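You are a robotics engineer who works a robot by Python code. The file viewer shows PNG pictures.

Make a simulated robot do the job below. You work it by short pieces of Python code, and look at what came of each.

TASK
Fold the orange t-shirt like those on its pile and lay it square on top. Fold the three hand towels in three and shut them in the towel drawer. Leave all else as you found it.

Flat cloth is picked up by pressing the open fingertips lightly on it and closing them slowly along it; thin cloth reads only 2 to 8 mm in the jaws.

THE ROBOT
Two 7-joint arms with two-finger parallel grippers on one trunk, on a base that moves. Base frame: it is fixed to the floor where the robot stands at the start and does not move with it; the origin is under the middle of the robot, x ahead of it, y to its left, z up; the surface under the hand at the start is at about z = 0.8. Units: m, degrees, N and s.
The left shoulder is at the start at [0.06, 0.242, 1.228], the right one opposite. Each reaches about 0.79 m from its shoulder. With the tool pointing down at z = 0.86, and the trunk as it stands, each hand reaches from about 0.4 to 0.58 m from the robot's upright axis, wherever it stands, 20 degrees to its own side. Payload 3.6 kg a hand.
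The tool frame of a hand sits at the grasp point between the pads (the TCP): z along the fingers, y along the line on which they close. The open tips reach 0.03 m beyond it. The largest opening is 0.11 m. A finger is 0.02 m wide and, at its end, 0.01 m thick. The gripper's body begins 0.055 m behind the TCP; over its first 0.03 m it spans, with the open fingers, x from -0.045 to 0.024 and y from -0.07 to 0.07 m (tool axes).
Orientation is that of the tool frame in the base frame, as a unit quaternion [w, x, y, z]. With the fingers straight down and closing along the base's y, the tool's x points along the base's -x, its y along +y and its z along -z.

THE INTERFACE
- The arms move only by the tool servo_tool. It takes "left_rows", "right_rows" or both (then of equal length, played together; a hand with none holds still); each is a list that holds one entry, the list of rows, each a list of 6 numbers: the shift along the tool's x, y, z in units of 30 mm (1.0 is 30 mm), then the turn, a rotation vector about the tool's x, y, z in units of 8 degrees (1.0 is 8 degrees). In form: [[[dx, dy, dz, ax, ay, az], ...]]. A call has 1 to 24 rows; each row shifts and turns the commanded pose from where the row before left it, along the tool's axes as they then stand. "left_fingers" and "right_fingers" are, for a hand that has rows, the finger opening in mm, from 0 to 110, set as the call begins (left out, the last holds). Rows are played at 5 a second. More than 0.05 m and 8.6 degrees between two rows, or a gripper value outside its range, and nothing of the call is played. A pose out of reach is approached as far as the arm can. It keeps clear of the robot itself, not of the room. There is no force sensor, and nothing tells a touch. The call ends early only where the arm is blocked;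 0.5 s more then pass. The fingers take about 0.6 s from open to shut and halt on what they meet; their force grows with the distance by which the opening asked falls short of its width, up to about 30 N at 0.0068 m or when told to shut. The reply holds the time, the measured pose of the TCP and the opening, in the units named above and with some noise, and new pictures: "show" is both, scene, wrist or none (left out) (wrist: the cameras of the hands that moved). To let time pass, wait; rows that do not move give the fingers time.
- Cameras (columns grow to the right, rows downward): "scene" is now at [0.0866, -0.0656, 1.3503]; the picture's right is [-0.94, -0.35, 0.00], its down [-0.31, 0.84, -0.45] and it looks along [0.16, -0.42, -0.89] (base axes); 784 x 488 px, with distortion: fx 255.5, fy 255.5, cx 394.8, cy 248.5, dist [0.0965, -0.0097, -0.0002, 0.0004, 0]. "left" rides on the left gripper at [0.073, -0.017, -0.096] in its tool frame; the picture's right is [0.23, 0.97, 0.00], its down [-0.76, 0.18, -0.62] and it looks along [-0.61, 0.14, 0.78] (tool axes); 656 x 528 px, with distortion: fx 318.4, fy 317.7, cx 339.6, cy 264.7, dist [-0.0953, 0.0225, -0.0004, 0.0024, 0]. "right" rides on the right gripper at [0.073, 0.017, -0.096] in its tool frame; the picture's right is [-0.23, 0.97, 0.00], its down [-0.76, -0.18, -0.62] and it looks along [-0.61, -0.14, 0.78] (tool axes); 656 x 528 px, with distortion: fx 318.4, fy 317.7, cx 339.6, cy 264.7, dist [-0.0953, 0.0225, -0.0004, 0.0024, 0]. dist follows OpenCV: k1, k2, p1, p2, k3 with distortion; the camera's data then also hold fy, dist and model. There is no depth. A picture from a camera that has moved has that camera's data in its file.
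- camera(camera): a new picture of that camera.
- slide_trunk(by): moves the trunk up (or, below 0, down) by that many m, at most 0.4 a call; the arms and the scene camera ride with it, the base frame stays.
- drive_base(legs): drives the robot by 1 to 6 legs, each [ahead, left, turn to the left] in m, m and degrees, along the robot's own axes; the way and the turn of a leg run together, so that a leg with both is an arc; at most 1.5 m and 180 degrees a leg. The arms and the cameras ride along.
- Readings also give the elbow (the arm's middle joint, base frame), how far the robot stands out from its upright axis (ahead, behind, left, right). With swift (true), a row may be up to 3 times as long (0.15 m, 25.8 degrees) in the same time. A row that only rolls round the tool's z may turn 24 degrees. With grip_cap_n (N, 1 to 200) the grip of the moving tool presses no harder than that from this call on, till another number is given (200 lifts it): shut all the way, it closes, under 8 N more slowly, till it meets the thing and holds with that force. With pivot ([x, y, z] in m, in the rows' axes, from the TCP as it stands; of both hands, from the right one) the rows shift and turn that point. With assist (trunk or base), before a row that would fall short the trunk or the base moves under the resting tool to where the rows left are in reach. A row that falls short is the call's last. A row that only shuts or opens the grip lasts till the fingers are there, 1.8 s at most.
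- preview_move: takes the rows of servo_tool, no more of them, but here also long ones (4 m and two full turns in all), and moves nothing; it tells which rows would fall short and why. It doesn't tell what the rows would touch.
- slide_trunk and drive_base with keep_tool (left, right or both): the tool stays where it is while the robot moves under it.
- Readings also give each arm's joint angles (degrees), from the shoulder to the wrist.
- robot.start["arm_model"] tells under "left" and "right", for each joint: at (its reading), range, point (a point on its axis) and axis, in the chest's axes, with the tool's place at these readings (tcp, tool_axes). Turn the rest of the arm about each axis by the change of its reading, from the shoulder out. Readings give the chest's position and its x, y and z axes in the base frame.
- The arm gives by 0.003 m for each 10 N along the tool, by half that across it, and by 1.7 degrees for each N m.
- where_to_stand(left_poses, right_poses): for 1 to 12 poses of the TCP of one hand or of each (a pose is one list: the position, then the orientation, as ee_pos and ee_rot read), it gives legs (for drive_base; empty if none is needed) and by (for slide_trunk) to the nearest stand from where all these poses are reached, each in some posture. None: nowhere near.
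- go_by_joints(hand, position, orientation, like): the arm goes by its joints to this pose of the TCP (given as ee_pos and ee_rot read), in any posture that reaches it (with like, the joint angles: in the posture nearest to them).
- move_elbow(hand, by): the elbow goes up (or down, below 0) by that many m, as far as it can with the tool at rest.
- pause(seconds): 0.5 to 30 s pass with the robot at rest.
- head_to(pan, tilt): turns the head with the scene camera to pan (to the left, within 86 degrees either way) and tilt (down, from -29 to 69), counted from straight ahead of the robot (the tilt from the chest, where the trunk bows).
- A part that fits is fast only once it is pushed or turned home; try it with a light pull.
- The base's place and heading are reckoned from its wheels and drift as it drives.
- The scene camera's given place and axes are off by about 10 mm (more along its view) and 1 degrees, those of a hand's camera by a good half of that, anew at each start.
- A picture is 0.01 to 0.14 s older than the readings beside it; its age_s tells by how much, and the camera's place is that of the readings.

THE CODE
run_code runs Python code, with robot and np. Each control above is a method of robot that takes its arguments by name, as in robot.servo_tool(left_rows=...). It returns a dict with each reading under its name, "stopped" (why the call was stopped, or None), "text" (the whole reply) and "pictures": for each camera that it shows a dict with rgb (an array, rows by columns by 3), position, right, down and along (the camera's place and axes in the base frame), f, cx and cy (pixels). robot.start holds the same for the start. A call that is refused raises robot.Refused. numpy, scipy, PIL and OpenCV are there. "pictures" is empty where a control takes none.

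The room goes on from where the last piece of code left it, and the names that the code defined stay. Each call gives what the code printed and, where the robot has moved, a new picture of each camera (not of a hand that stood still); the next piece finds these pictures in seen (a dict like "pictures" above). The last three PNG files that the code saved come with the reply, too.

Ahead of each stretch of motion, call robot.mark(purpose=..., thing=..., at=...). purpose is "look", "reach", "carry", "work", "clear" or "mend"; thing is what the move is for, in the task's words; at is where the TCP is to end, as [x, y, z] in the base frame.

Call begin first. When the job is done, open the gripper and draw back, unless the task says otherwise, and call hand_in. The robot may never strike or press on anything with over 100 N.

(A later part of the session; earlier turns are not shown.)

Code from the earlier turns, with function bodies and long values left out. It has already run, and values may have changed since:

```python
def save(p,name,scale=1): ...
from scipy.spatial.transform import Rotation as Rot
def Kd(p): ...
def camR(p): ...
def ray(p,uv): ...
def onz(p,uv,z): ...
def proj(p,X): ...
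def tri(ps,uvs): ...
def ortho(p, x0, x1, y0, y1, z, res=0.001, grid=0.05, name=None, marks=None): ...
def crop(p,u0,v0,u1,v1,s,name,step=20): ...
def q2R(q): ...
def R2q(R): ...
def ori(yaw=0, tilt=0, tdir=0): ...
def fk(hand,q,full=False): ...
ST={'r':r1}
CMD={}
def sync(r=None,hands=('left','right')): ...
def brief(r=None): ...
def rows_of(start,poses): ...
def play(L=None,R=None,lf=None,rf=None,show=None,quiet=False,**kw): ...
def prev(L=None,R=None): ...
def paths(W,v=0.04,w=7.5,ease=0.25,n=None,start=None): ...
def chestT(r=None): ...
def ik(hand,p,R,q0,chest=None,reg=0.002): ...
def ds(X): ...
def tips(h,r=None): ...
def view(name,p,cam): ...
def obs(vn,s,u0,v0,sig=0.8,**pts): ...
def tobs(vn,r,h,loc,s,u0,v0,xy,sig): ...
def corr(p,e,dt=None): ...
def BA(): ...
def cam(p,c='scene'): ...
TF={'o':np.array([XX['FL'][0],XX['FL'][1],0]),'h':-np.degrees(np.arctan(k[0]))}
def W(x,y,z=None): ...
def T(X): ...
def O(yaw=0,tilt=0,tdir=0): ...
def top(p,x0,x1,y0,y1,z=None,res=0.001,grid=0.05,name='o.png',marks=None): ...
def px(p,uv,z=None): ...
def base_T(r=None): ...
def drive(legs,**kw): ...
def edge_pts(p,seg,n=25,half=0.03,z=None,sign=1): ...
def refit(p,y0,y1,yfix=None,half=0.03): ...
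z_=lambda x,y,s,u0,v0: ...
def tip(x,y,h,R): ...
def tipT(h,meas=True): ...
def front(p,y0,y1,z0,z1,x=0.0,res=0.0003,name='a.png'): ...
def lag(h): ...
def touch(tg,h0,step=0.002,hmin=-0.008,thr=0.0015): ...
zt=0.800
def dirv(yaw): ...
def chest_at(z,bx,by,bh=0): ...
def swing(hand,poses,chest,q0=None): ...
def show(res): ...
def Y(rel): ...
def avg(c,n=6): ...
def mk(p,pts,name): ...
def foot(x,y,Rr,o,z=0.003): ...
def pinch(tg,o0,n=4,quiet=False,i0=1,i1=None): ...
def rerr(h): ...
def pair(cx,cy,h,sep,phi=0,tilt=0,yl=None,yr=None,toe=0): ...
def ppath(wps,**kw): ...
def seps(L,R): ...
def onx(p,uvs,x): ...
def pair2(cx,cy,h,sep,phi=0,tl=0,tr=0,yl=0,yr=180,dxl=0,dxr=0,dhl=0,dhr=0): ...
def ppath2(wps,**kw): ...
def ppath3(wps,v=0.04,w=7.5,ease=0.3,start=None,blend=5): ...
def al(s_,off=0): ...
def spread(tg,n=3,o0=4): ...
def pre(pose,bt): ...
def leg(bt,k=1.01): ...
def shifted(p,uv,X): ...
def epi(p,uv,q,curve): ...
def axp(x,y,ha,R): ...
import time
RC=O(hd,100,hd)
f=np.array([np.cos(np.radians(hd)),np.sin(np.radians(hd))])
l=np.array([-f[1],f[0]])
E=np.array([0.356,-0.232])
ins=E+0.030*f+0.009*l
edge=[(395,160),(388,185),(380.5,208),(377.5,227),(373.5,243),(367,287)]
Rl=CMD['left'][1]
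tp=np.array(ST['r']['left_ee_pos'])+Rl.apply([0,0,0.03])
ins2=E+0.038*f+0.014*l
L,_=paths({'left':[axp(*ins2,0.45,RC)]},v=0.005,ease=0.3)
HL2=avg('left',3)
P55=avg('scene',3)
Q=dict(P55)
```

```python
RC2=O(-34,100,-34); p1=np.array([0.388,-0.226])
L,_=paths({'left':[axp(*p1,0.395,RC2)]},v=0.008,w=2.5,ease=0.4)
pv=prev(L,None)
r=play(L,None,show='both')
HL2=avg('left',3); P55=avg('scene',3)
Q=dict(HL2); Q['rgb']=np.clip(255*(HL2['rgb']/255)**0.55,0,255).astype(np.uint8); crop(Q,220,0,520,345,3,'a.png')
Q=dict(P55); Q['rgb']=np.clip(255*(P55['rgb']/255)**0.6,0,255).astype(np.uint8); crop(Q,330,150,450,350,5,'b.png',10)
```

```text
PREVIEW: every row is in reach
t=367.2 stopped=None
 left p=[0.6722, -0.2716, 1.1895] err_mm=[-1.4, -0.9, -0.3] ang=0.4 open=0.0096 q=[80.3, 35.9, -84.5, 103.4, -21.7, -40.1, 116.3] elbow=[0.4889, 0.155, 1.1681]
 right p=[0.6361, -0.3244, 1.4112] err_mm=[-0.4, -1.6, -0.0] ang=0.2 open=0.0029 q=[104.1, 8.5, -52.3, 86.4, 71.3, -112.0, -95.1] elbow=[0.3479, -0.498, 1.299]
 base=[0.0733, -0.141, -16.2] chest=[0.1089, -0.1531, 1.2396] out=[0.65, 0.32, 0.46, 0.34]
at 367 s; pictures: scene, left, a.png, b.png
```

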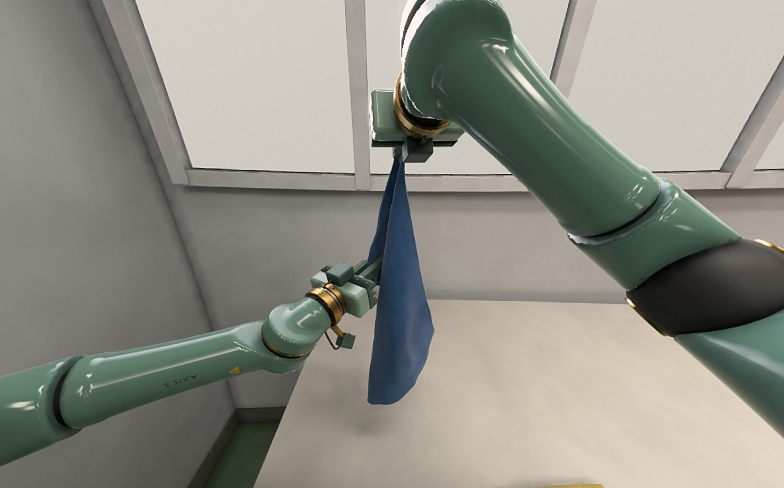

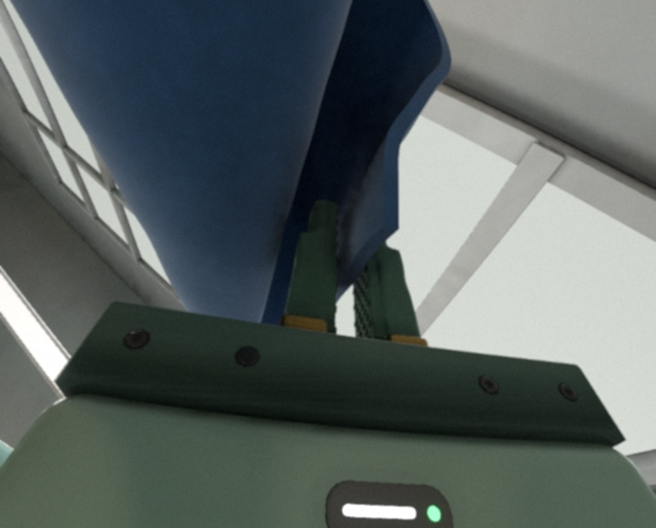

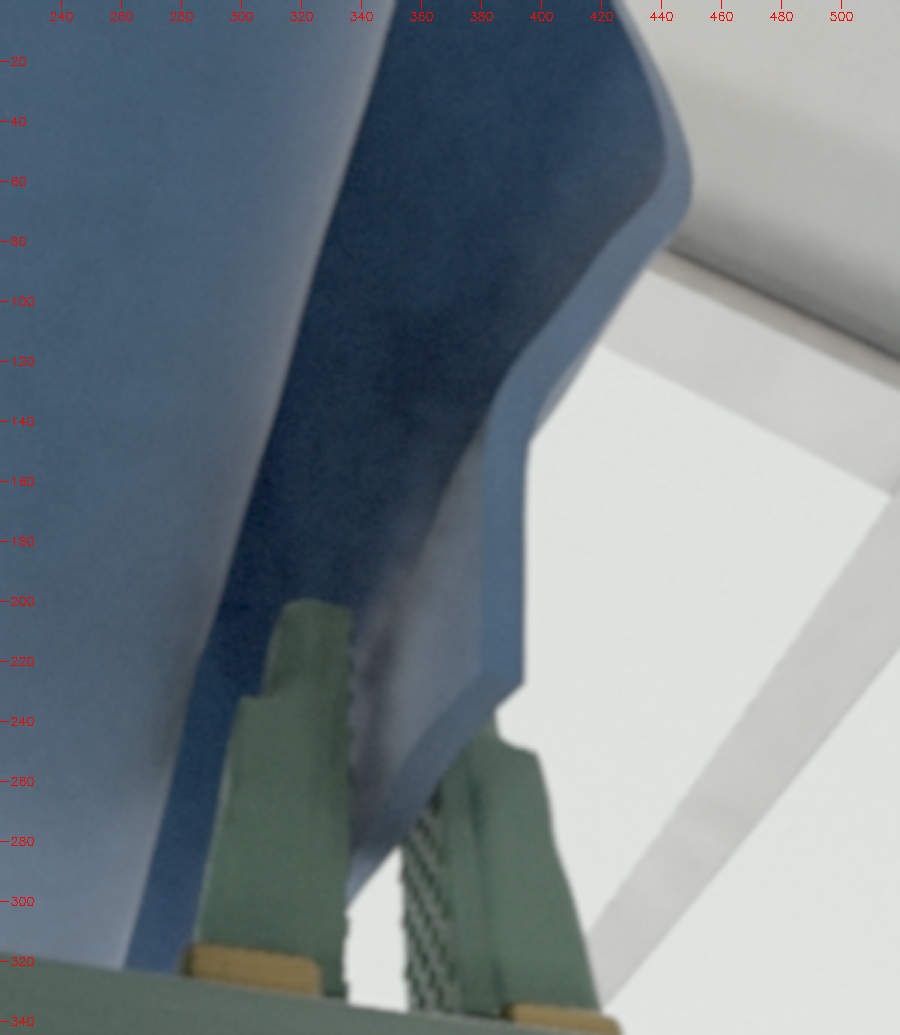

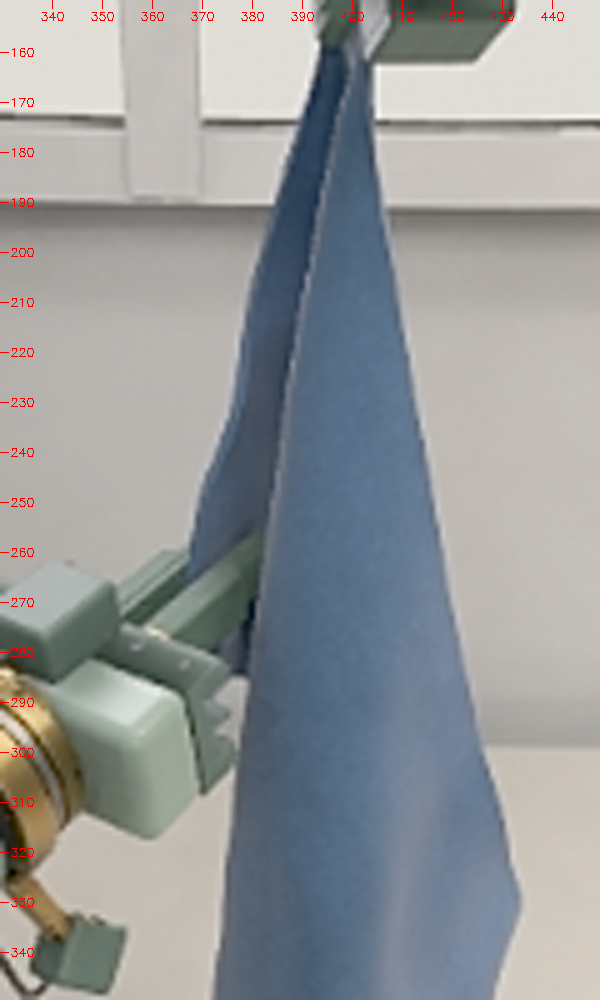

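```python
Rl=CMD['left'][1]; tp=np.array(ST['r']['left_ee_pos'])+Rl.apply([0,0,0.03]); o=np.array(HL2['position'])
v=ray(HL2,(388,226))[0]
for d in (0.07,0.08,0.09,0.10,0.11):
    X=o+v*d; print(d,T(X).round(3),'tool',(Rl.inv().apply(X-tp)*1000).round(0),'dist %.3f'%np.linalg.norm(T(X)-[0.37,-0.265,1.40]),proj(P55,X).round(0))
hem=[(370,284),(375,284),(379,285)]
for uv in [(388,190),(389,140),(405,115),(420,92),(445,60)]:
    q,d=epi(HL2,uv,P55,hem); print(uv,q,d,(Rl.inv().apply(W(*q)-tp)*1000).round(0))
edge=[(378,220),(375,236),(370,248),(367,264)]
for uv in [(340,290),(348,275)]:
    q,d=epi(HL2,uv,P55,edge); print(uv,q,d,(Rl.inv().apply(W(*q)-tp)*1000).round(0))
```

```text
0.07 [ 0.338 -0.195  1.142] tool [ 42.  -0. -67.] dist 0.270 [[361. 294.]]
0.08 [ 0.346 -0.197  1.148] tool [ 37.   2. -58.] dist 0.262 [[363. 289.]]
0.09 [ 0.354 -0.199  1.154] tool [ 33.   5. -50.] dist 0.255 [[364. 285.]]
0.1 [ 0.361 -0.201  1.16 ] tool [ 28.   8. -42.] dist 0.249 [[365. 280.]]
0.11 [ 0.369 -0.203  1.166] tool [ 23.  10. -33.] dist 0.242 [[367. 276.]]
(388, 190) [ 0.3656 -0.2065  1.1518] 2.2 [ 37.   5. -36.]
(389, 140) [ 0.3756 -0.2153  1.1424] 0.1 [ 49.   4. -25.]
(405, 115) [ 0.385  -0.2166  1.1369] 0.1 [ 56.   8. -17.]
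(420, 92) [ 0.3938 -0.2175  1.1313] 0.1 [ 62.  12. -11.]
(445, 60) [ 0.4076 -0.2179  1.1226] 0.0 [73. 19. -1.]
(340, 290) [ 0.394  -0.22    1.2455] 0.0 [-50.  10.  11.]
(348, 275) [ 0.4019 -0.2214  1.2395] 1.2 [-43.  13.  17.]
at 367 s; pictures: none, as the robot has not moved
```

```python
p,Rl=CMD['left']; L,_=paths({'left':[(p+Rl.apply([0.024,0.002,-0.025]),Rl)]},v=0.008,ease=0.4)
r=play(L,None,show='both')
HL2=avg('left',3); P55=avg('scene',3)
Q=dict(HL2); Q['rgb']=np.clip(255*(HL2['rgb']/255)**0.55,0,255).astype(np.uint8); crop(Q,240,60,480,345,3,'a.png')
Q=dict(P55); Q['rgb']=np.clip(255*(P55['rgb']/255)**0.6,0,255).astype(np.uint8); crop(Q,320,220,420,350,7,'b.png',10)
```

```text
t=370.1 stopped=None
 left p=[0.6606, -0.2544, 1.162] err_mm=[-1.5, -0.7, 0.2] ang=0.3 open=0.0096 q=[75.9, 38.8, -84.5, 106.4, -27.5, -41.1, 119.4] elbow=[0.479, 0.171, 1.151]
 right p=[0.6361, -0.3243, 1.4112] err_mm=[-0.4, -1.5, -0.0] ang=0.1 open=0.0029 q=[104.0, 8.5, -52.4, 86.5, 71.3, -111.9, -95.1] elbow=[0.3479, -0.498, 1.299]
 base=[0.0733, -0.141, -16.2] chest=[0.1088, -0.1529, 1.2399] out=[0.63, 0.32, 0.48, 0.34]
at 370 s; pictures: scene, left, a.png, b.png
```

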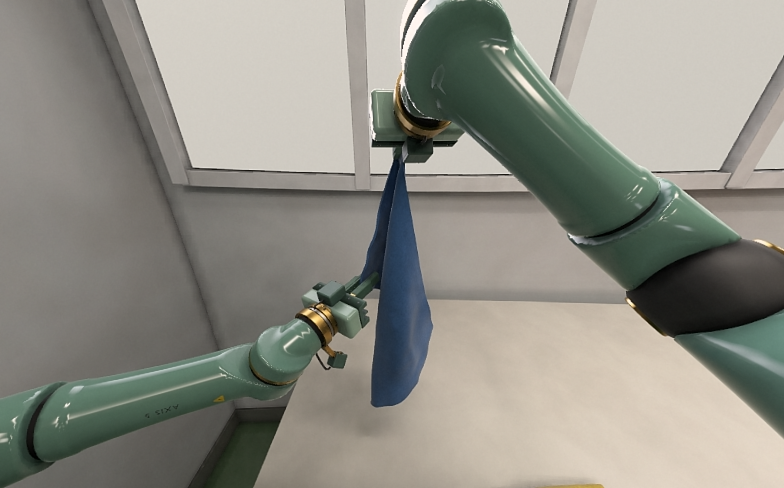

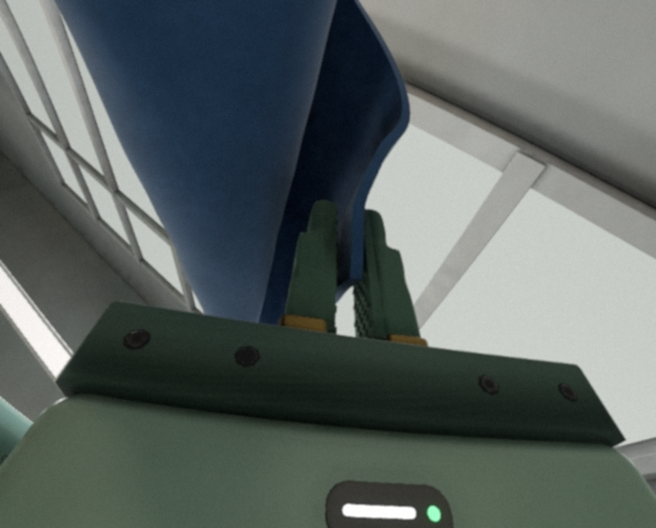

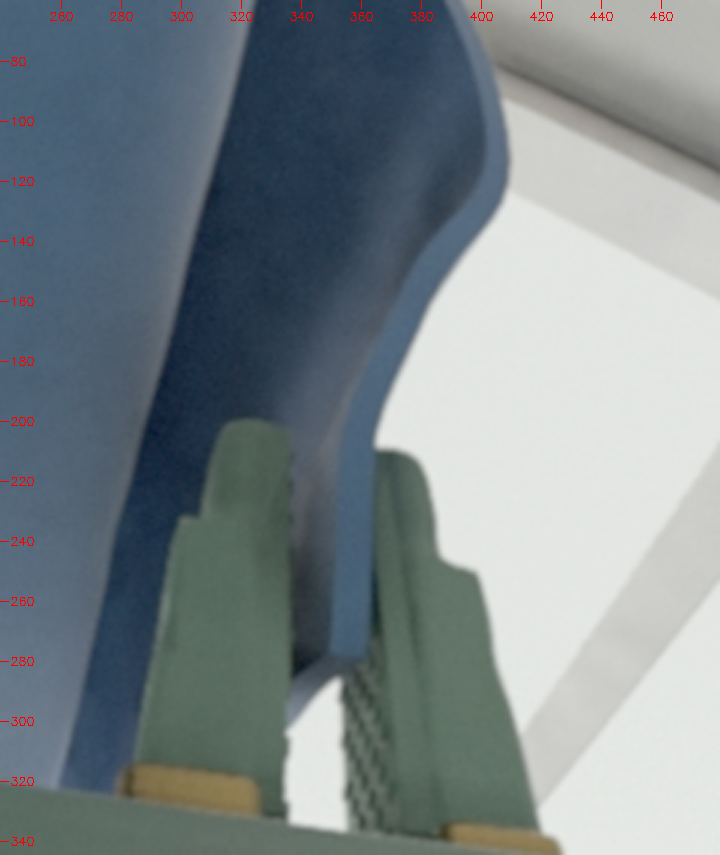

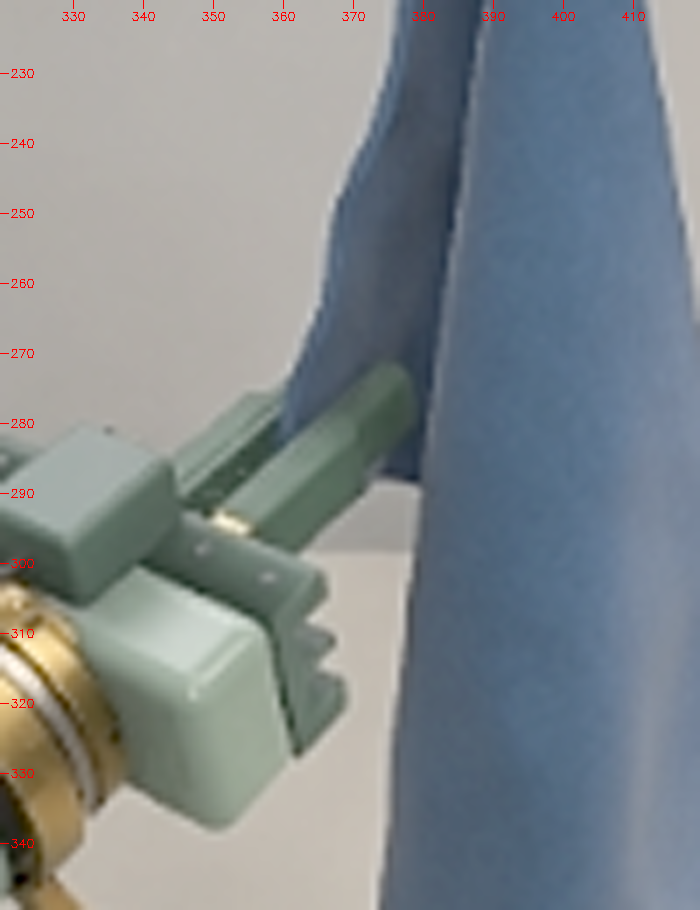

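```python
r=play([CMD['left']],None,lf=0,show='both')
print(T(np.array(r['left_ee_pos'])+q2R(r['left_ee_rot']).apply([0,0,0.03])),T(np.array(r['right_ee_pos'])+q2R(r['right_ee_rot']).apply([0,0,0.03])))
```

```text
t=372.0 stopped=None
 left p=[0.6615, -0.2546, 1.1618] err_mm=[-0.6, -0.9, -0.0] ang=0.3 open=0.0033 q=[75.9, 38.9, -84.4, 106.1, -28.2, -40.1, 119.8] elbow=[0.479, 0.172, 1.1511]
 right p=[0.6361, -0.3243, 1.4112] err_mm=[-0.4, -1.5, -0.0] ang=0.1 open=0.0029 q=[104.0, 8.5, -52.4, 86.5, 71.3, -111.9, -95.1] elbow=[0.3479, -0.498, 1.299]
 base=[0.0733, -0.141, -16.2] chest=[0.1088, -0.153, 1.2399] out=[0.63, 0.32, 0.48, 0.34]
[ 0.37182753 -0.21401347  1.16694259] [ 0.37002813 -0.26654544  1.39993651]
at 372 s; pictures: scene, left
```

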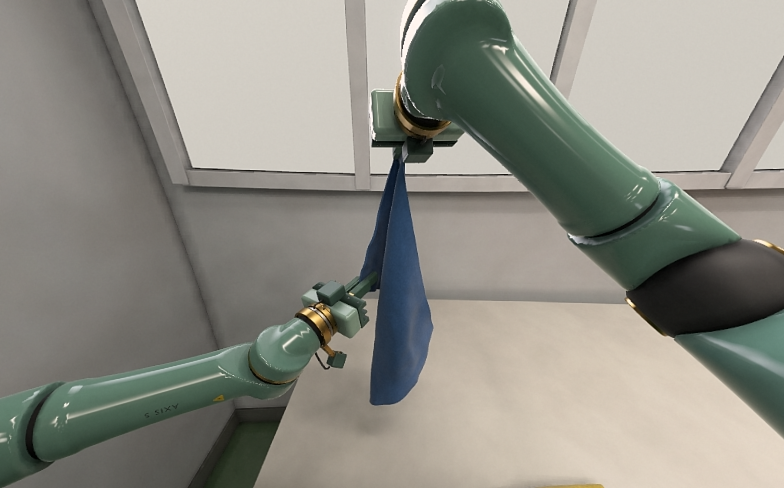

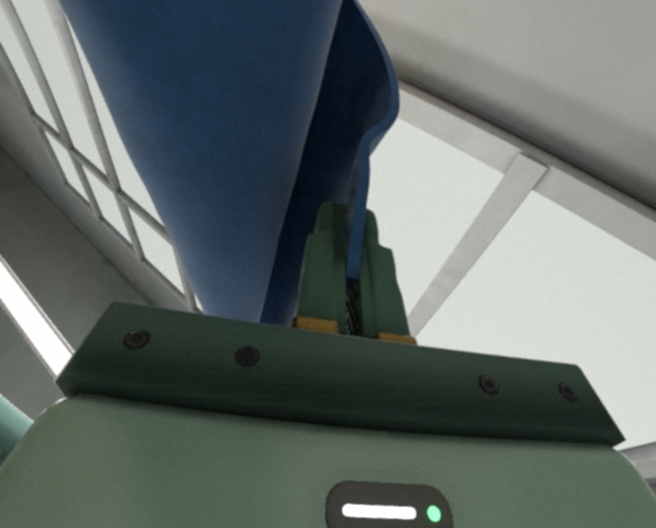

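```python
def arc(a,c,d):
    u=np.array([0,np.sin(np.radians(a)),-np.cos(np.radians(a))]); return np.array(c)+u*d/2,np.array(c)-u*d/2
WL=[];WR=[]
for a,c,d,dx,Rl_,Rr_ in [(30,(0.36,-0.228,0.487),0.238,0.008,O(-44,74,-44),O(180,68,18)),(52,(0.345,-0.215,0.50),0.239,0.015,O(-62,52,-62),O(165,72,28)),(72,(0.33,-0.205,0.512),0.241,0.022,O(-80,36,-70),O(150,76,36)),(90,(0.32,-0.20,0.527),0.244,0.028,O(-90,28,-60),O(138,80,42))]:
    pl_,pr_=arc(a,c,d); WL.append(axp(pl_[0]-dx/2,pl_[1],pl_[2],Rl_)); WR.append(axp(pr_[0]+dx/2,pr_[1],pr_[2],Rr_))
L,R=paths({'left':WL,'right':WR},v=0.03,w=6.5,ease=0.4)
print(len(L),seps(L,R)); pv=prev(L,R)
show(swing('left',L[2::4]+[L[-1]],chestT(),ST['r']['left_joint angles'])); show(swing('right',R[2::4]+[R[-1]],chestT(),ST['r']['right_joint angles']))
```

```text
20 [0.239 0.239 0.239 0.238 0.238 0.238 0.238 0.238 0.238 0.239 0.239 0.24
 0.24  0.241 0.242 0.242 0.242 0.243 0.244 0.246]
PREVIEW: every row is in reach
    [54, 35, -48, 110, 31, -34, 43] err 0.000 0.0 elbow [0.02, 0.15, 1.07]
    [70, 44, -52, 107, 79, -50, 24] err 0.000 0.0 elbow [0.03, 0.19, 1.15]
    [85, 42, -51, 91, 120, -83, 8] err 0.000 0.0 elbow [0.05, 0.18, 1.21]
    [101, 37, -58, 75, 140, -112, 2] err 0.000 0.0 elbow [0.07, 0.15, 1.28]
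    [112, 33, -62, 69, 147, -126, 1] err 0.000 0.0 elbow [0.07, 0.14, 1.33]
    [114, 32, -63, 68, 148, -129, 1] err 0.000 0.0 elbow [0.07, 0.13, 1.34]
    [100, 8, -46, 89, 70, -113, -93] err 0.000 0.0 elbow [0.12, -0.52, 1.28]
    [95, 12, -41, 94, 72, -110, -87] err 0.000 0.0 elbow [0.12, -0.54, 1.25]
    [86, 16, -34, 102, 73, -104, -78] err 0.000 0.0 elbow [0.11, -0.57, 1.21]
    [76, 18, -26, 108, 74, -97, -68] err 0.000 0.0 elbow [0.1, -0.58, 1.16]
    [68, 17, -20, 111, 75, -91, -61] err 0.000 0.0 elbow [0.09, -0.58, 1.12]
    [66, 17, -19, 111, 75, -89, -60] err 0.000 0.0 elbow [0.08, -0.58, 1.11]
at 372 s; pictures: scene
```

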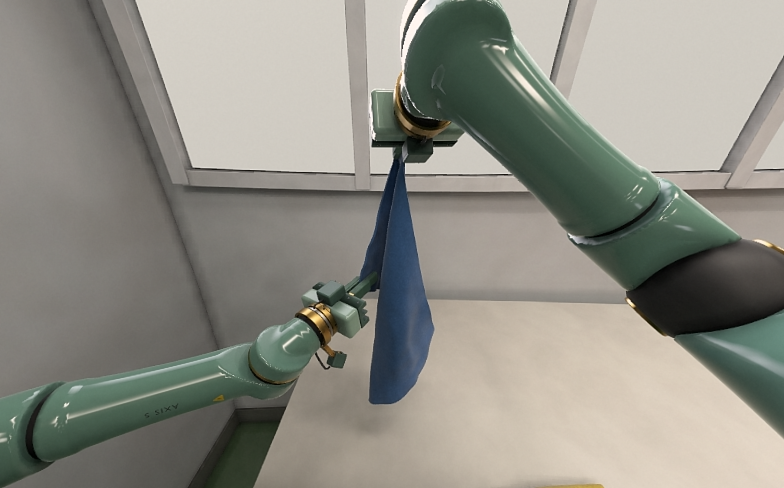

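```python
robot.mark(purpose='work',thing='blue hand towel',at=L[-1][0].tolist())
r=play(L,R,show='both'); time.sleep(2)
P56=avg('scene',3); Q=dict(P56); Q['rgb']=np.clip(255*(P56['rgb']/255)**0.65,0,255).astype(np.uint8); crop(Q,270,140,480,440,3,'a.png',20)
```

```text
t=377.2 stopped=None
 left p=[0.651, -0.1158, 1.3535] err_mm=[-1.1, -1.1, 0.0] ang=0.3 open=0.0033 q=[147.8, 29.4, -127.6, 68.2, -60.2, 92.1, 90.0] elbow=[0.4132, 0.1491, 1.449]
 right p=[0.5863, -0.3846, 1.3318] err_mm=[-0.6, -1.4, -0.4] ang=0.1 open=0.0029 q=[68.6, 22.1, -23.9, 111.4, 75.1, -83.5, -58.8] elbow=[0.2918, -0.5688, 1.125]
 base=[0.0733, -0.141, -16.2] chest=[0.1087, -0.153, 1.2388] out=[0.59, 0.32, 0.45, 0.42]
at 379 s; pictures: scene, right, left, a.png
```

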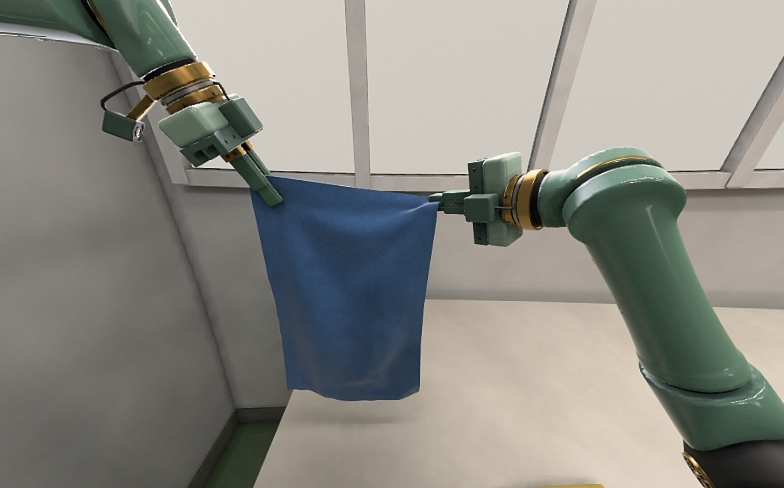

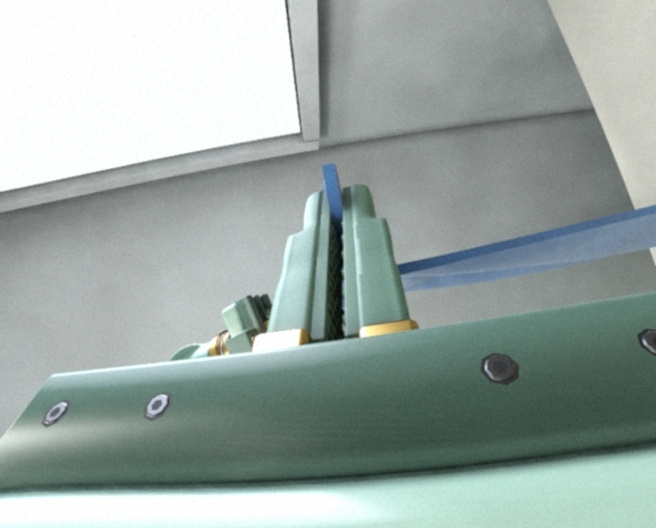

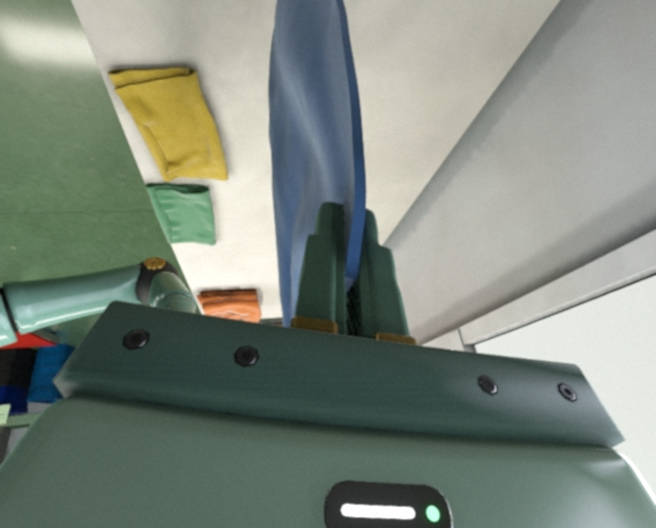

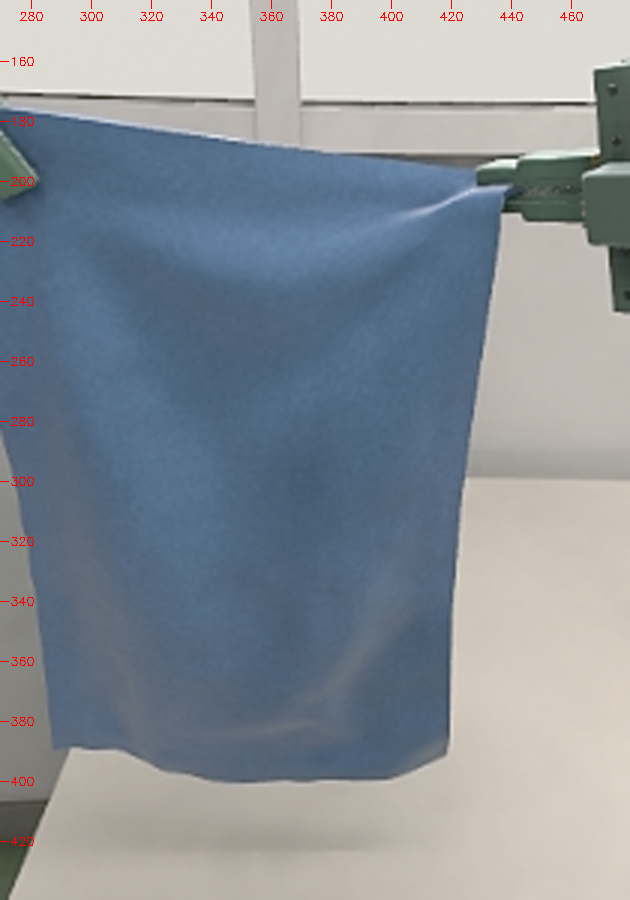

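```python
HL=avg('left',3); HR=avg('right',3)
for x in (0.29,0.30,0.31,0.32,0.33): print(x,onx(P56,[(287,389),(350,400),(400,399),(419,391),(276,300),(424,300),(438,203)],x).tolist())
print('left edge',[epi(HL,uv,P56,[(252,193),(262,240),(276,300),(287,389)]) for uv in [(360,180),(357,100),(350,40),(342,2)]])
print('right edge',[epi(HR,uv,P56,[(438,203),(431,250),(424,300),(419,391)]) for uv in [(405,268),(500,245),(600,220),(650,208)]])
def tm(h): return T(np.array(ST['r'][h+'_ee_pos'])+q2R(ST['r'][h+'_ee_rot']).apply([0,0,0.03])).round(4)
print(tm('left'),tm('right'))
```

```text
0.29 [[0.29, -0.046, 0.951], [0.29, -0.17, 0.917], [0.29, -0.274, 0.92], [0.29, -0.312, 0.943], [0.29, -0.056, 1.161], [0.29, -0.312, 1.163], [0.29, -0.322, 1.335]]
0.3 [[0.3, -0.041, 0.938], [0.3, -0.168, 0.904], [0.3, -0.274, 0.906], [0.3, -0.314, 0.93], [0.3, -0.05, 1.155], [0.3, -0.313, 1.156], [0.3, -0.324, 1.333]]
0.31 [[0.31, -0.035, 0.926], [0.31, -0.166, 0.89], [0.31, -0.275, 0.893], [0.31, -0.315, 0.918], [0.31, -0.045, 1.148], [0.31, -0.314, 1.149], [0.31, -0.326, 1.33]]
0.32 [[0.32, -0.03, 0.913], [0.32, -0.163, 0.877], [0.32, -0.275, 0.88], [0.32, -0.317, 0.905], [0.32, -0.04, 1.141], [0.32, -0.316, 1.142], [0.32, -0.328, 1.328]]
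0.33 [[0.33, -0.024, 0.901], [0.33, -0.161, 0.863], [0.33, -0.276, 0.867], [0.33, -0.318, 0.892], [0.33, -0.034, 1.134], [0.33, -0.317, 1.135], [0.33, -0.329, 1.326]]
left edge [(array([ 0.3032, -0.0461,  1.3278]), 0.2), (array([ 0.3085, -0.0431,  1.2852]), 0.4), (array([ 0.3119, -0.041 ,  1.2408]), 0.3), (array([ 0.3137, -0.0412,  1.2007]), 0.1)]
right edge [(array([ 0.3073, -0.3242,  1.3068]), 0.5), (array([ 0.3095, -0.322 ,  1.264 ]), 0.5), (array([ 0.3127, -0.3182,  1.2093]), 0.5), (array([ 0.3141, -0.3174,  1.1793]), 0.2)]
[ 0.3053 -0.0793  1.327 ] [ 0.3338 -0.3236  1.3266]
at 381 s; pictures: none, as the robot has not moved
```

```python
bt=(-0.33,-0.18,0)
robot.mark(purpose='carry',thing='blue hand towel',at=W(0.225,0.0,zt+0.553).tolist())
r=drive(leg(bt)); r=robot.head_to(pan=0,tilt=50); ST['r']=r
P57=avg('scene'); refit(P57,-0.03,-0.6,half=0.02); print(tm('left'),tm('right'))
```

```text
t=383.3 stopped=None
 left p=[0.5974, -0.0296, 1.3538] err_mm=[0.0, 0.0, 0.0] ang=0.0 open=0.0033 q=[147.8, 29.3, -127.6, 68.1, -60.2, 92.2, 90.0] elbow=[0.361, 0.2368, 1.449]
 right p=[0.5309, -0.2976, 1.332] err_mm=[0.0, 0.0, 0.0] ang=0.0 open=0.0029 q=[68.6, 22.2, -23.9, 111.4, 75.1, -83.6, -58.7] elbow=[0.235, -0.4789, 1.126]
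 base=[0.02, -0.0519, -16.6] chest=[0.0551, -0.0625, 1.2388] out=[0.59, 0.3, 0.45, 0.42]
base in table frame [-0.3252 -0.1836 -0.236 ]
edge n 33 x at mid 0.0019 angle -0.02 rms 0.0002
base in table frame [-0.3271 -0.1836 -0.2549]
[ 0.2271 -0.0116  1.3276] [ 0.2539 -0.2556  1.327 ]
at 385 s; pictures: scene, right, left
```

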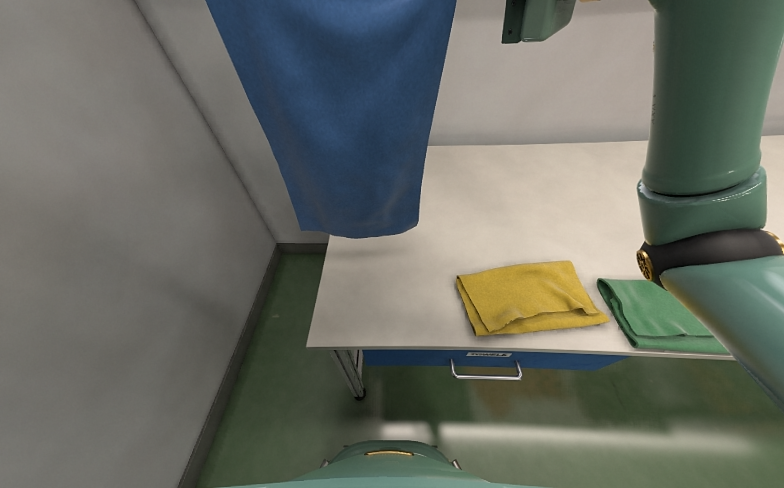

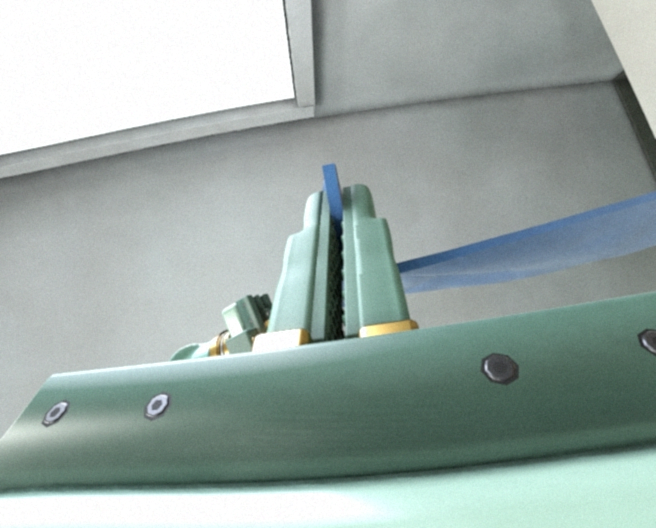

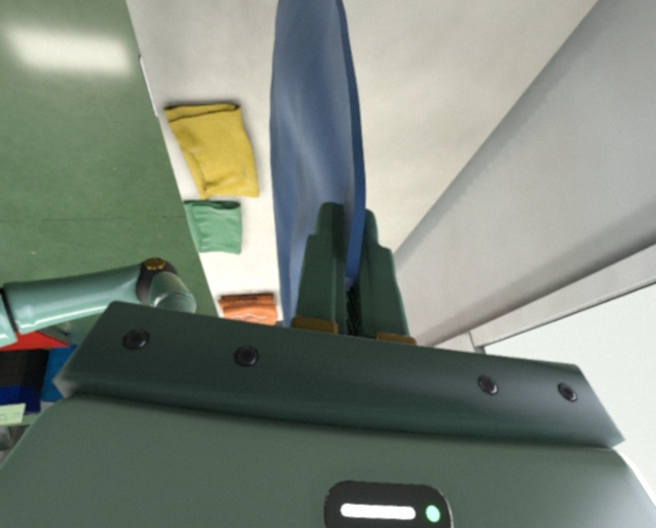

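```python
print(px(P57,[[306.5,346]],0.8)); dy=px(P57,[[306.5,346]],0.8)[0,1]; TF['o']=W(0,dy,0); print(np.round(base_T(),4),tm('left'),tm('right'))
print(px(P57,[(457,276),(476,335)],0.81))
def RLb(phi,lean=25,ph=0):
    ay=W(0,1,0)-W(0,0,0); return Rot.from_euler('z',ph,degrees=True)*Rot.from_rotvec(-ay*np.radians(phi))*O(-90,lean,-90)
def bp(xs,ha,phi,tr,cy=-0.179,dl=-0.005,dr=0.022,dh=-0.007,ph=0,hr=44,sp=0.241):
    a=np.radians(ph); f=np.array([np.cos(a),np.sin(a)]); u=np.array([-f[1],f[0]]); c=np.array([xs,cy])
    return axp(*(c+f*dl+u*sp/2),ha+dh,RLb(phi,25,ph)),axp(*(c+f*dr-u*sp/2),ha,O(hr+92+ph,tr,hr+ph))
def bpath(ws,**kw): return paths({'left':[w[0] for w in ws],'right':[w[1] for w in ws]},**kw)
L1,R1=bpath([bp(0.39,0.487,45,80,dl=-0.014)],v=0.022,w=5,ease=0.8); st={'left':L1[-1],'right':R1[-1]}
L2,R2=bpath([bp(0.33,0.428,42,80,dl=-0.013),bp(0.18,0.28,22,74,dl=-0.01),bp(0.065,0.165,2,64,dl=-0.004)],v=0.026,ease=0.4,start=st); st={'left':L2[-1],'right':R2[-1]}
L3,R3=bpath([bp(0.02,0.12,-5,60),bp(0.08,0.06,-20,48),bp(0.14,0.016,-33,35,dl=-0.004,dr=0.016,dh=0.002)],v=0.026,start=st)
print(len(L1),len(L2),len(L3),seps(L1+L2+L3,R1+R2+R3)); pv=prev(L1+L2+L3,R1+R2+R3)
show(swing('left',(L1+L2+L3)[::4]+[L3[-1]],chestT(),ST['r']['left_joint angles']))
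```

```text
[[ 0.0011 -0.0013  0.8   ]]
[-0.3271 -0.1823 -0.2549] [ 0.2271 -0.0103  1.3276] [ 0.2539 -0.2543  1.327 ]
[[ 0.1743 -0.3548  0.81  ]
 [ 0.0212 -0.3715  0.81  ]]
13 23 11 [0.245 0.245 0.245 0.245 0.245 0.245 0.245 0.244 0.244 0.244 0.244 0.244
 0.244 0.244 0.244 0.244 0.244 0.244 0.244 0.244 0.244 0.244 0.244 0.244
 0.243 0.243 0.243 0.243 0.243 0.243 0.243 0.243 0.243 0.243 0.243 0.242
 0.243 0.242 0.243 0.243 0.243 0.243 0.243 0.243 0.242 0.242 0.242]
PREVIEW: every row is in reach
    [155, 22, -147, 68, -39, 85, 82] err 0.000 0.0 elbow [-0.1, 0.16, 1.48]
    [151, 21, -145, 68, -38, 70, 84] err 0.000 0.0 elbow [-0.08, 0.15, 1.47]
    [144, 20, -142, 67, -38, 51, 87] err 0.000 0.0 elbow [-0.05, 0.15, 1.44]
    [139, 18, -140, 65, -38, 41, 87] err 0.000 0.0 elbow [-0.03, 0.14, 1.43]
    [145, 22, -146, 82, -38, 29, 96] err 0.000 0.0 elbow [-0.06, 0.16, 1.44]
    [147, 26, -147, 98, -49, 25, 111] err 0.000 0.0 elbow [-0.07, 0.18, 1.44]
    [145, 31, -147, 110, -63, 24, 128] err 0.000 0.0 elbow [-0.07, 0.2, 1.43]
    [140, 34, -147, 119, -73, 25, 139] err 0.000 0.0 elbow [-0.06, 0.22, 1.41]
    [133, 35, -147, 123, -77, 26, 143] err 0.000 0.0 elbow [-0.04, 0.23, 1.38]
    [126, 36, -147, 126, -84, 26, 150] err 0.000 0.0 elbow [-0.03, 0.23, 1.34]
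    [109, 37, -139, 113, -72, 36, 131] err 0.000 0.0 elbow [-0.01, 0.23, 1.27]
    [90, 26, -128, 72, -57, 68, 96] err 0.000 0.0 elbow [0.02, 0.17, 1.19]
    [83, 16, -127, 47, -56, 88, 81] err 0.000 0.0 elbow [0.03, 0.12, 1.15]
at 387 s; pictures: scene
```

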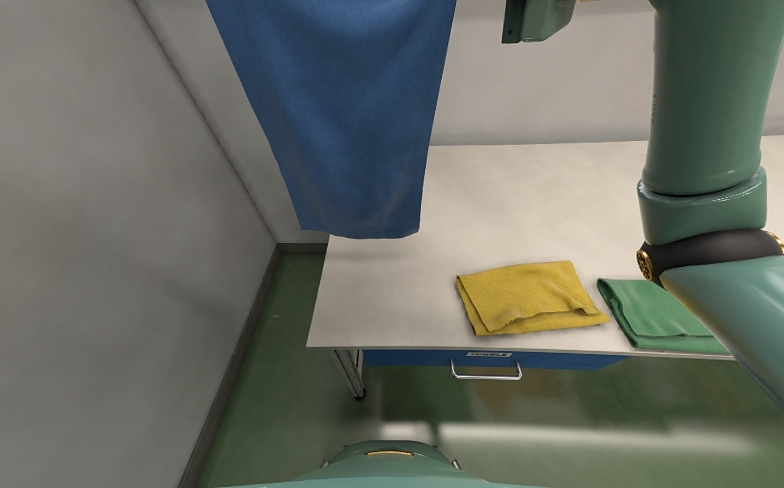

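```python
robot.mark(purpose='work',thing='blue hand towel',at=L2[-1][0].tolist())
r=play(L1,R1,show='both'); P58=avg('scene',3); HL=avg('left',3); HR=avg('right',3)
crop(P58,310,90,470,230,5,'a.png',10)
```

```text
t=390.9 stopped=None
 left p=[0.7145, -0.1124, 1.2989] err_mm=[-0.1, 1.1, -0.3] ang=0.2 open=0.0032 q=[130.2, 25.6, -118.0, 64.8, -70.3, 50.4, 98.9] elbow=[0.4132, 0.2, 1.3899]
 right p=[0.6695, -0.3855, 1.2923] err_mm=[-0.5, 0.6, 0.1] ang=0.2 open=0.0029 q=[76.0, 14.2, -19.1, 65.8, 84.7, -67.6, -100.1] elbow=[0.268, -0.448, 1.1581]
 base=[0.02, -0.052, -16.6] chest=[0.055, -0.0623, 1.2384] out=[0.75, 0.3, 0.43, 0.37]
at 391 s; pictures: scene, right, left, a.png
```

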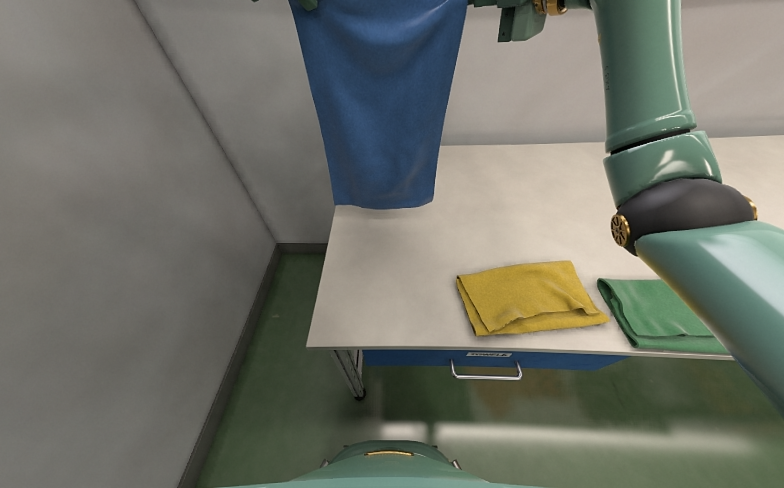

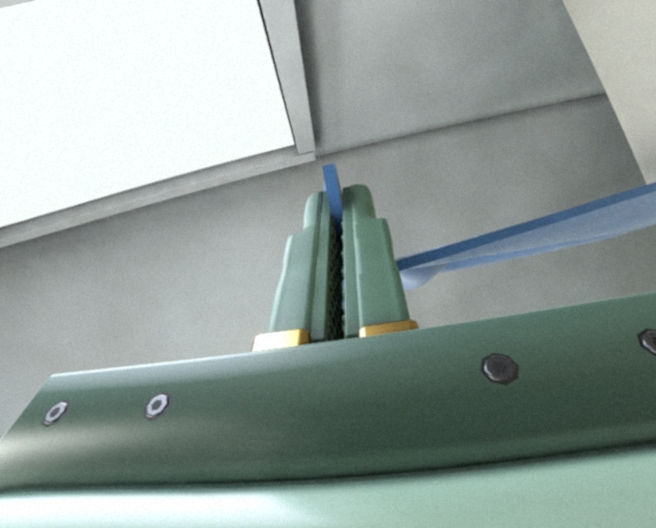

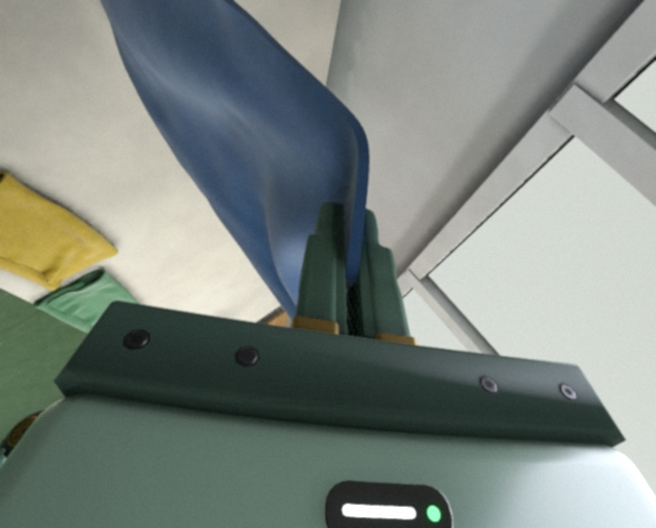

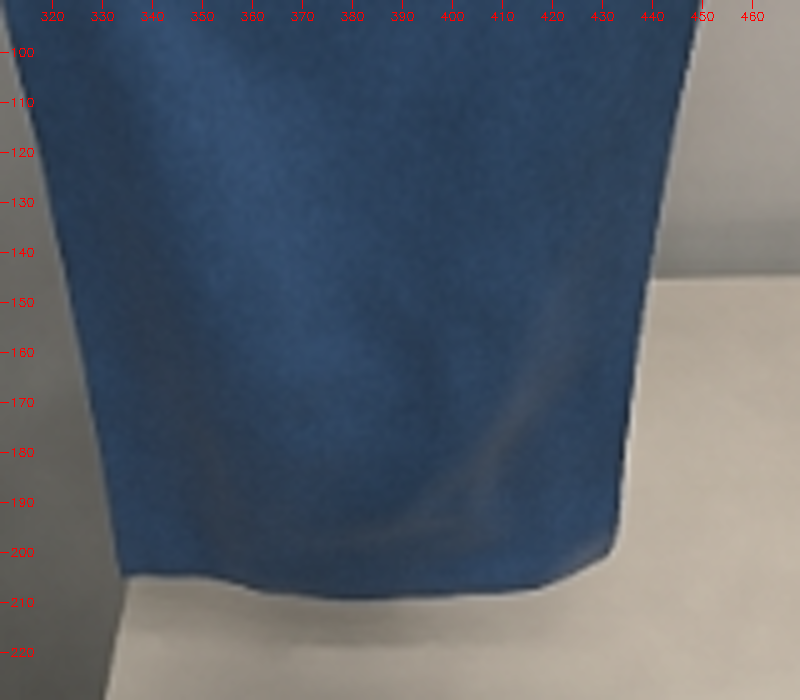

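```python
for x in (0.39,0.40,0.41,0.42): print(x,onx(P58,[(333.5,205),(380,209),(415,208),(432,200),(318,120),(443,120),(296,30),(462,30)],x).tolist())
print('left edge',[epi(HL,uv,P58,[(288,0),(300,45),(318,120),(333.5,205)]) for uv in [(362,170),(352,115),(300,62),(238,2)]])
print('right edge',[epi(HR,uv,P58,[(467,5),(455,60),(443,120),(432,200)]) for uv in [(405,262),(500,232),(600,202),(650,188)]])
```

```text
0.39 [[0.39, -0.01, 0.859], [0.39, -0.148, 0.845], [0.39, -0.254, 0.85], [0.39, -0.301, 0.881], [0.39, -0.022, 1.101], [0.39, -0.295, 1.106], [0.39, -0.02, 1.245], [0.39, -0.302, 1.25]]
0.4 [[0.4, -0.007, 0.85], [0.4, -0.147, 0.836], [0.4, -0.255, 0.841], [0.4, -0.303, 0.873], [0.4, -0.019, 1.097], [0.4, -0.297, 1.101], [0.4, -0.017, 1.243], [0.4, -0.304, 1.247]]
0.41 [[0.41, -0.005, 0.841], [0.41, -0.146, 0.826], [0.41, -0.256, 0.832], [0.41, -0.305, 0.864], [0.41, -0.016, 1.092], [0.41, -0.299, 1.096], [0.41, -0.014, 1.24], [0.41, -0.306, 1.245]]
0.42 [[0.42, -0.002, 0.832], [0.42, -0.146, 0.817], [0.42, -0.257, 0.823], [0.42, -0.307, 0.855], [0.42, -0.013, 1.087], [0.42, -0.301, 1.092], [0.42, -0.011, 1.238], [0.42, -0.308, 1.243]]
left edge [(array([ 0.3783, -0.0229,  1.2765]), 0.5), (array([ 0.3909, -0.0189,  1.2544]), 0.3), (array([ 0.3936, -0.0203,  1.215 ]), 0.5), (array([ 0.3933, -0.019 ,  1.1624]), 0.6)]
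right edge [(array([ 0.3854, -0.301 ,  1.2683]), 0.5), (array([ 0.388 , -0.2989,  1.2263]), 0.1), (array([ 0.3901, -0.298 ,  1.1775]), 0.4), (array([ 0.3911, -0.2962,  1.1494]), 0.2)]
at 391 s; pictures: none, as the robot has not moved
```

```python
cyb=-0.199
L2,R2=bpath([bp(0.365,0.459,44,80,cyb,dl=-0.014),bp(0.33,0.428,42,80,cyb,dl=-0.013),bp(0.18,0.28,22,74,cyb,dl=-0.01),bp(0.065,0.165,2,64,cyb,dl=-0.004)],v=0.026,ease=0.45)
pv=prev(L2,R2)
if 'every row' in pv['text']:
    r=play(L2,R2,show='both'); P59=avg('scene'); top(P59,-0.1,0.55,-0.5,0.1,0.805,0.0008,0.05,'t.png')
```

```text
PREVIEW: every row is in reach
t=397.5 stopped=None
 left p=[0.4237, -0.0479, 0.9856] err_mm=[-0.6, 1.2, 0.4] ang=0.2 open=0.0032 q=[110.7, 45.4, -123.0, 123.9, -100.9, 47.8, 150.5] elbow=[0.424, 0.294, 1.2789]
 right p=[0.3536, -0.3121, 0.9792] err_mm=[-1.2, 0.6, 1.0] ang=0.2 open=0.0029 q=[-5.2, 33.0, -9.8, 136.5, 62.1, -59.2, -90.1] elbow=[-0.0661, -0.451, 0.97]
 base=[0.02, -0.052, -16.6] chest=[0.0549, -0.062, 1.2364] out=[0.44, 0.3, 0.52, 0.48]
at 398 s; pictures: scene, right, left, t.png
```

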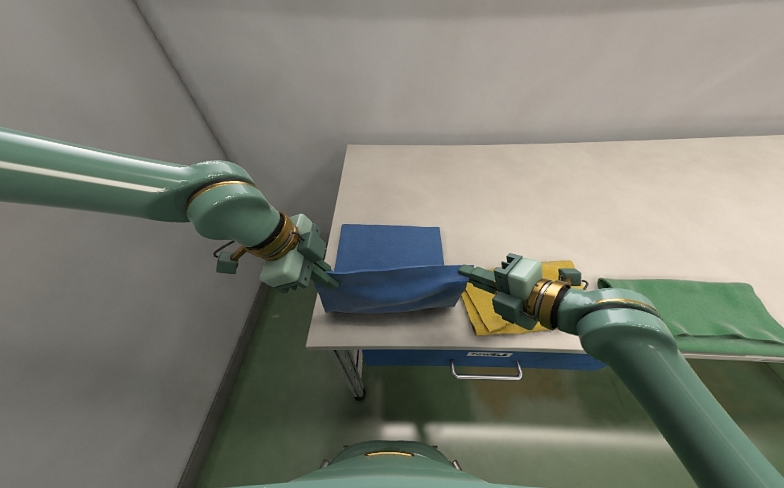

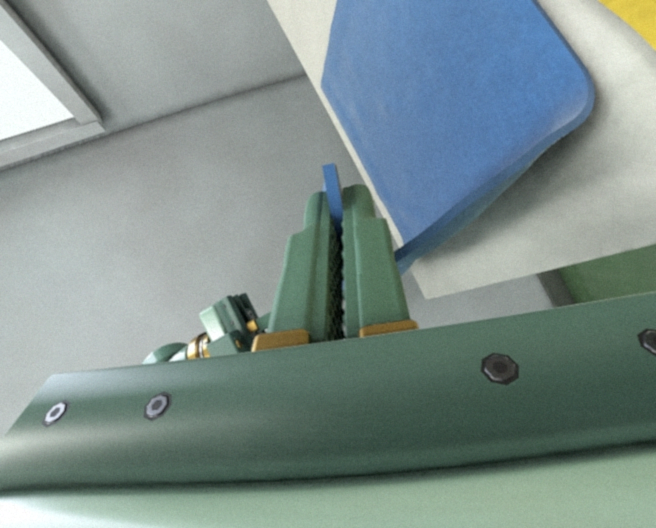

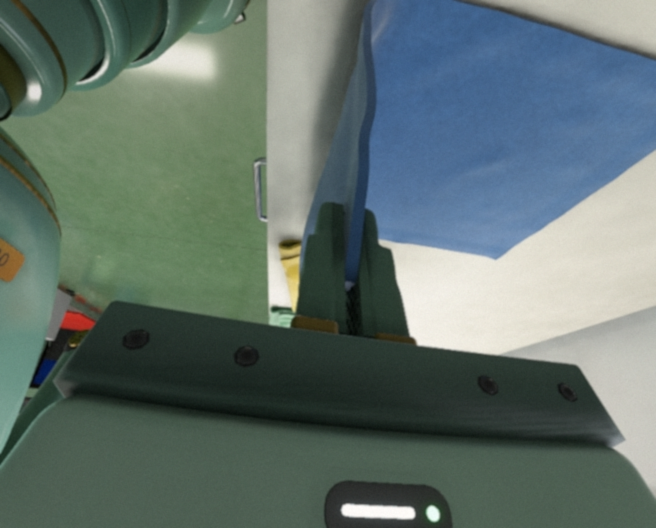

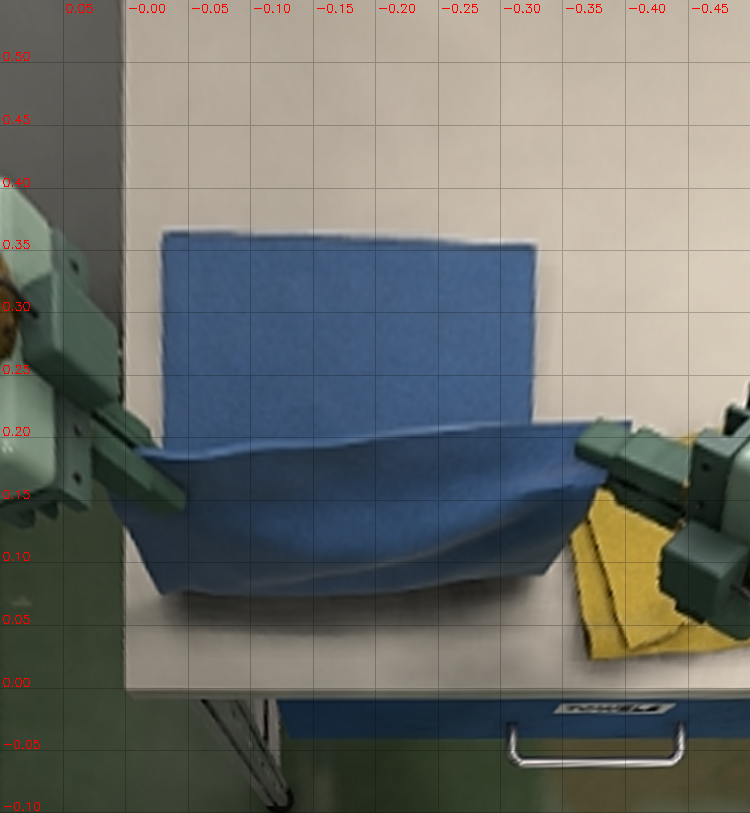

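```python
def bq(xl,hl,phi,xr,hr_,tr,cy,head=44,sp=0.241): return axp(xl,cy+sp/2,hl,RLb(phi)),axp(xr,cy-sp/2,hr_,O(head+92,tr,head))
L3,R3=bpath([bq(0.036,0.124,-4,0.046,0.112,58,-0.188,48)],v=0.02,ease=0.6); st={'left':L3[-1],'right':R3[-1]}
L4,R4=bpath([bq(0.095,0.062,-20,0.103,0.058,50,-0.184),bq(0.143,0.03,-30,0.148,0.03,44,-0.183)],v=0.022,w=5,ease=0.5,start=st)
pv=prev(L3+L4,R3+R4); print(seps(L3+L4,R3+R4))
if 'every row' in pv['text']:
    robot.mark(purpose='work',thing='blue hand towel',at=L4[-1][0].tolist())
    r=play(L3+L4,R3+R4,show='both'); P60=avg('scene'); top(P60,-0.1,0.45,-0.5,0.1,0.808,0.0007,0.05,'t.png')
```

```text
PREVIEW: every row is in reach
[0.242 0.242 0.242 0.241 0.242 0.241 0.241 0.241 0.241 0.241 0.241 0.241
 0.241 0.241 0.241]
t=401.4 stopped=None
 left p=[0.5209, -0.0594, 0.8544] err_mm=[-0.5, 1.6, 0.9] ang=0.2 open=0.0032 q=[82.9, 20.1, -117.5, 52.7, -66.0, 86.1, 87.3] elbow=[0.445, 0.1611, 1.1558]
 right p=[0.423, -0.3112, 0.8525] err_mm=[-0.3, 0.4, 0.9] ang=0.1 open=0.0029 q=[11.1, 22.8, -22.9, 108.8, 56.0, -71.8, -89.6] elbow=[0.023, -0.4201, 0.9488]
 base=[0.02, -0.052, -16.6] chest=[0.0545, -0.0619, 1.2392] out=[0.62, 0.3, 0.4, 0.42]
at 401 s; pictures: scene, right, left, t.png
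```

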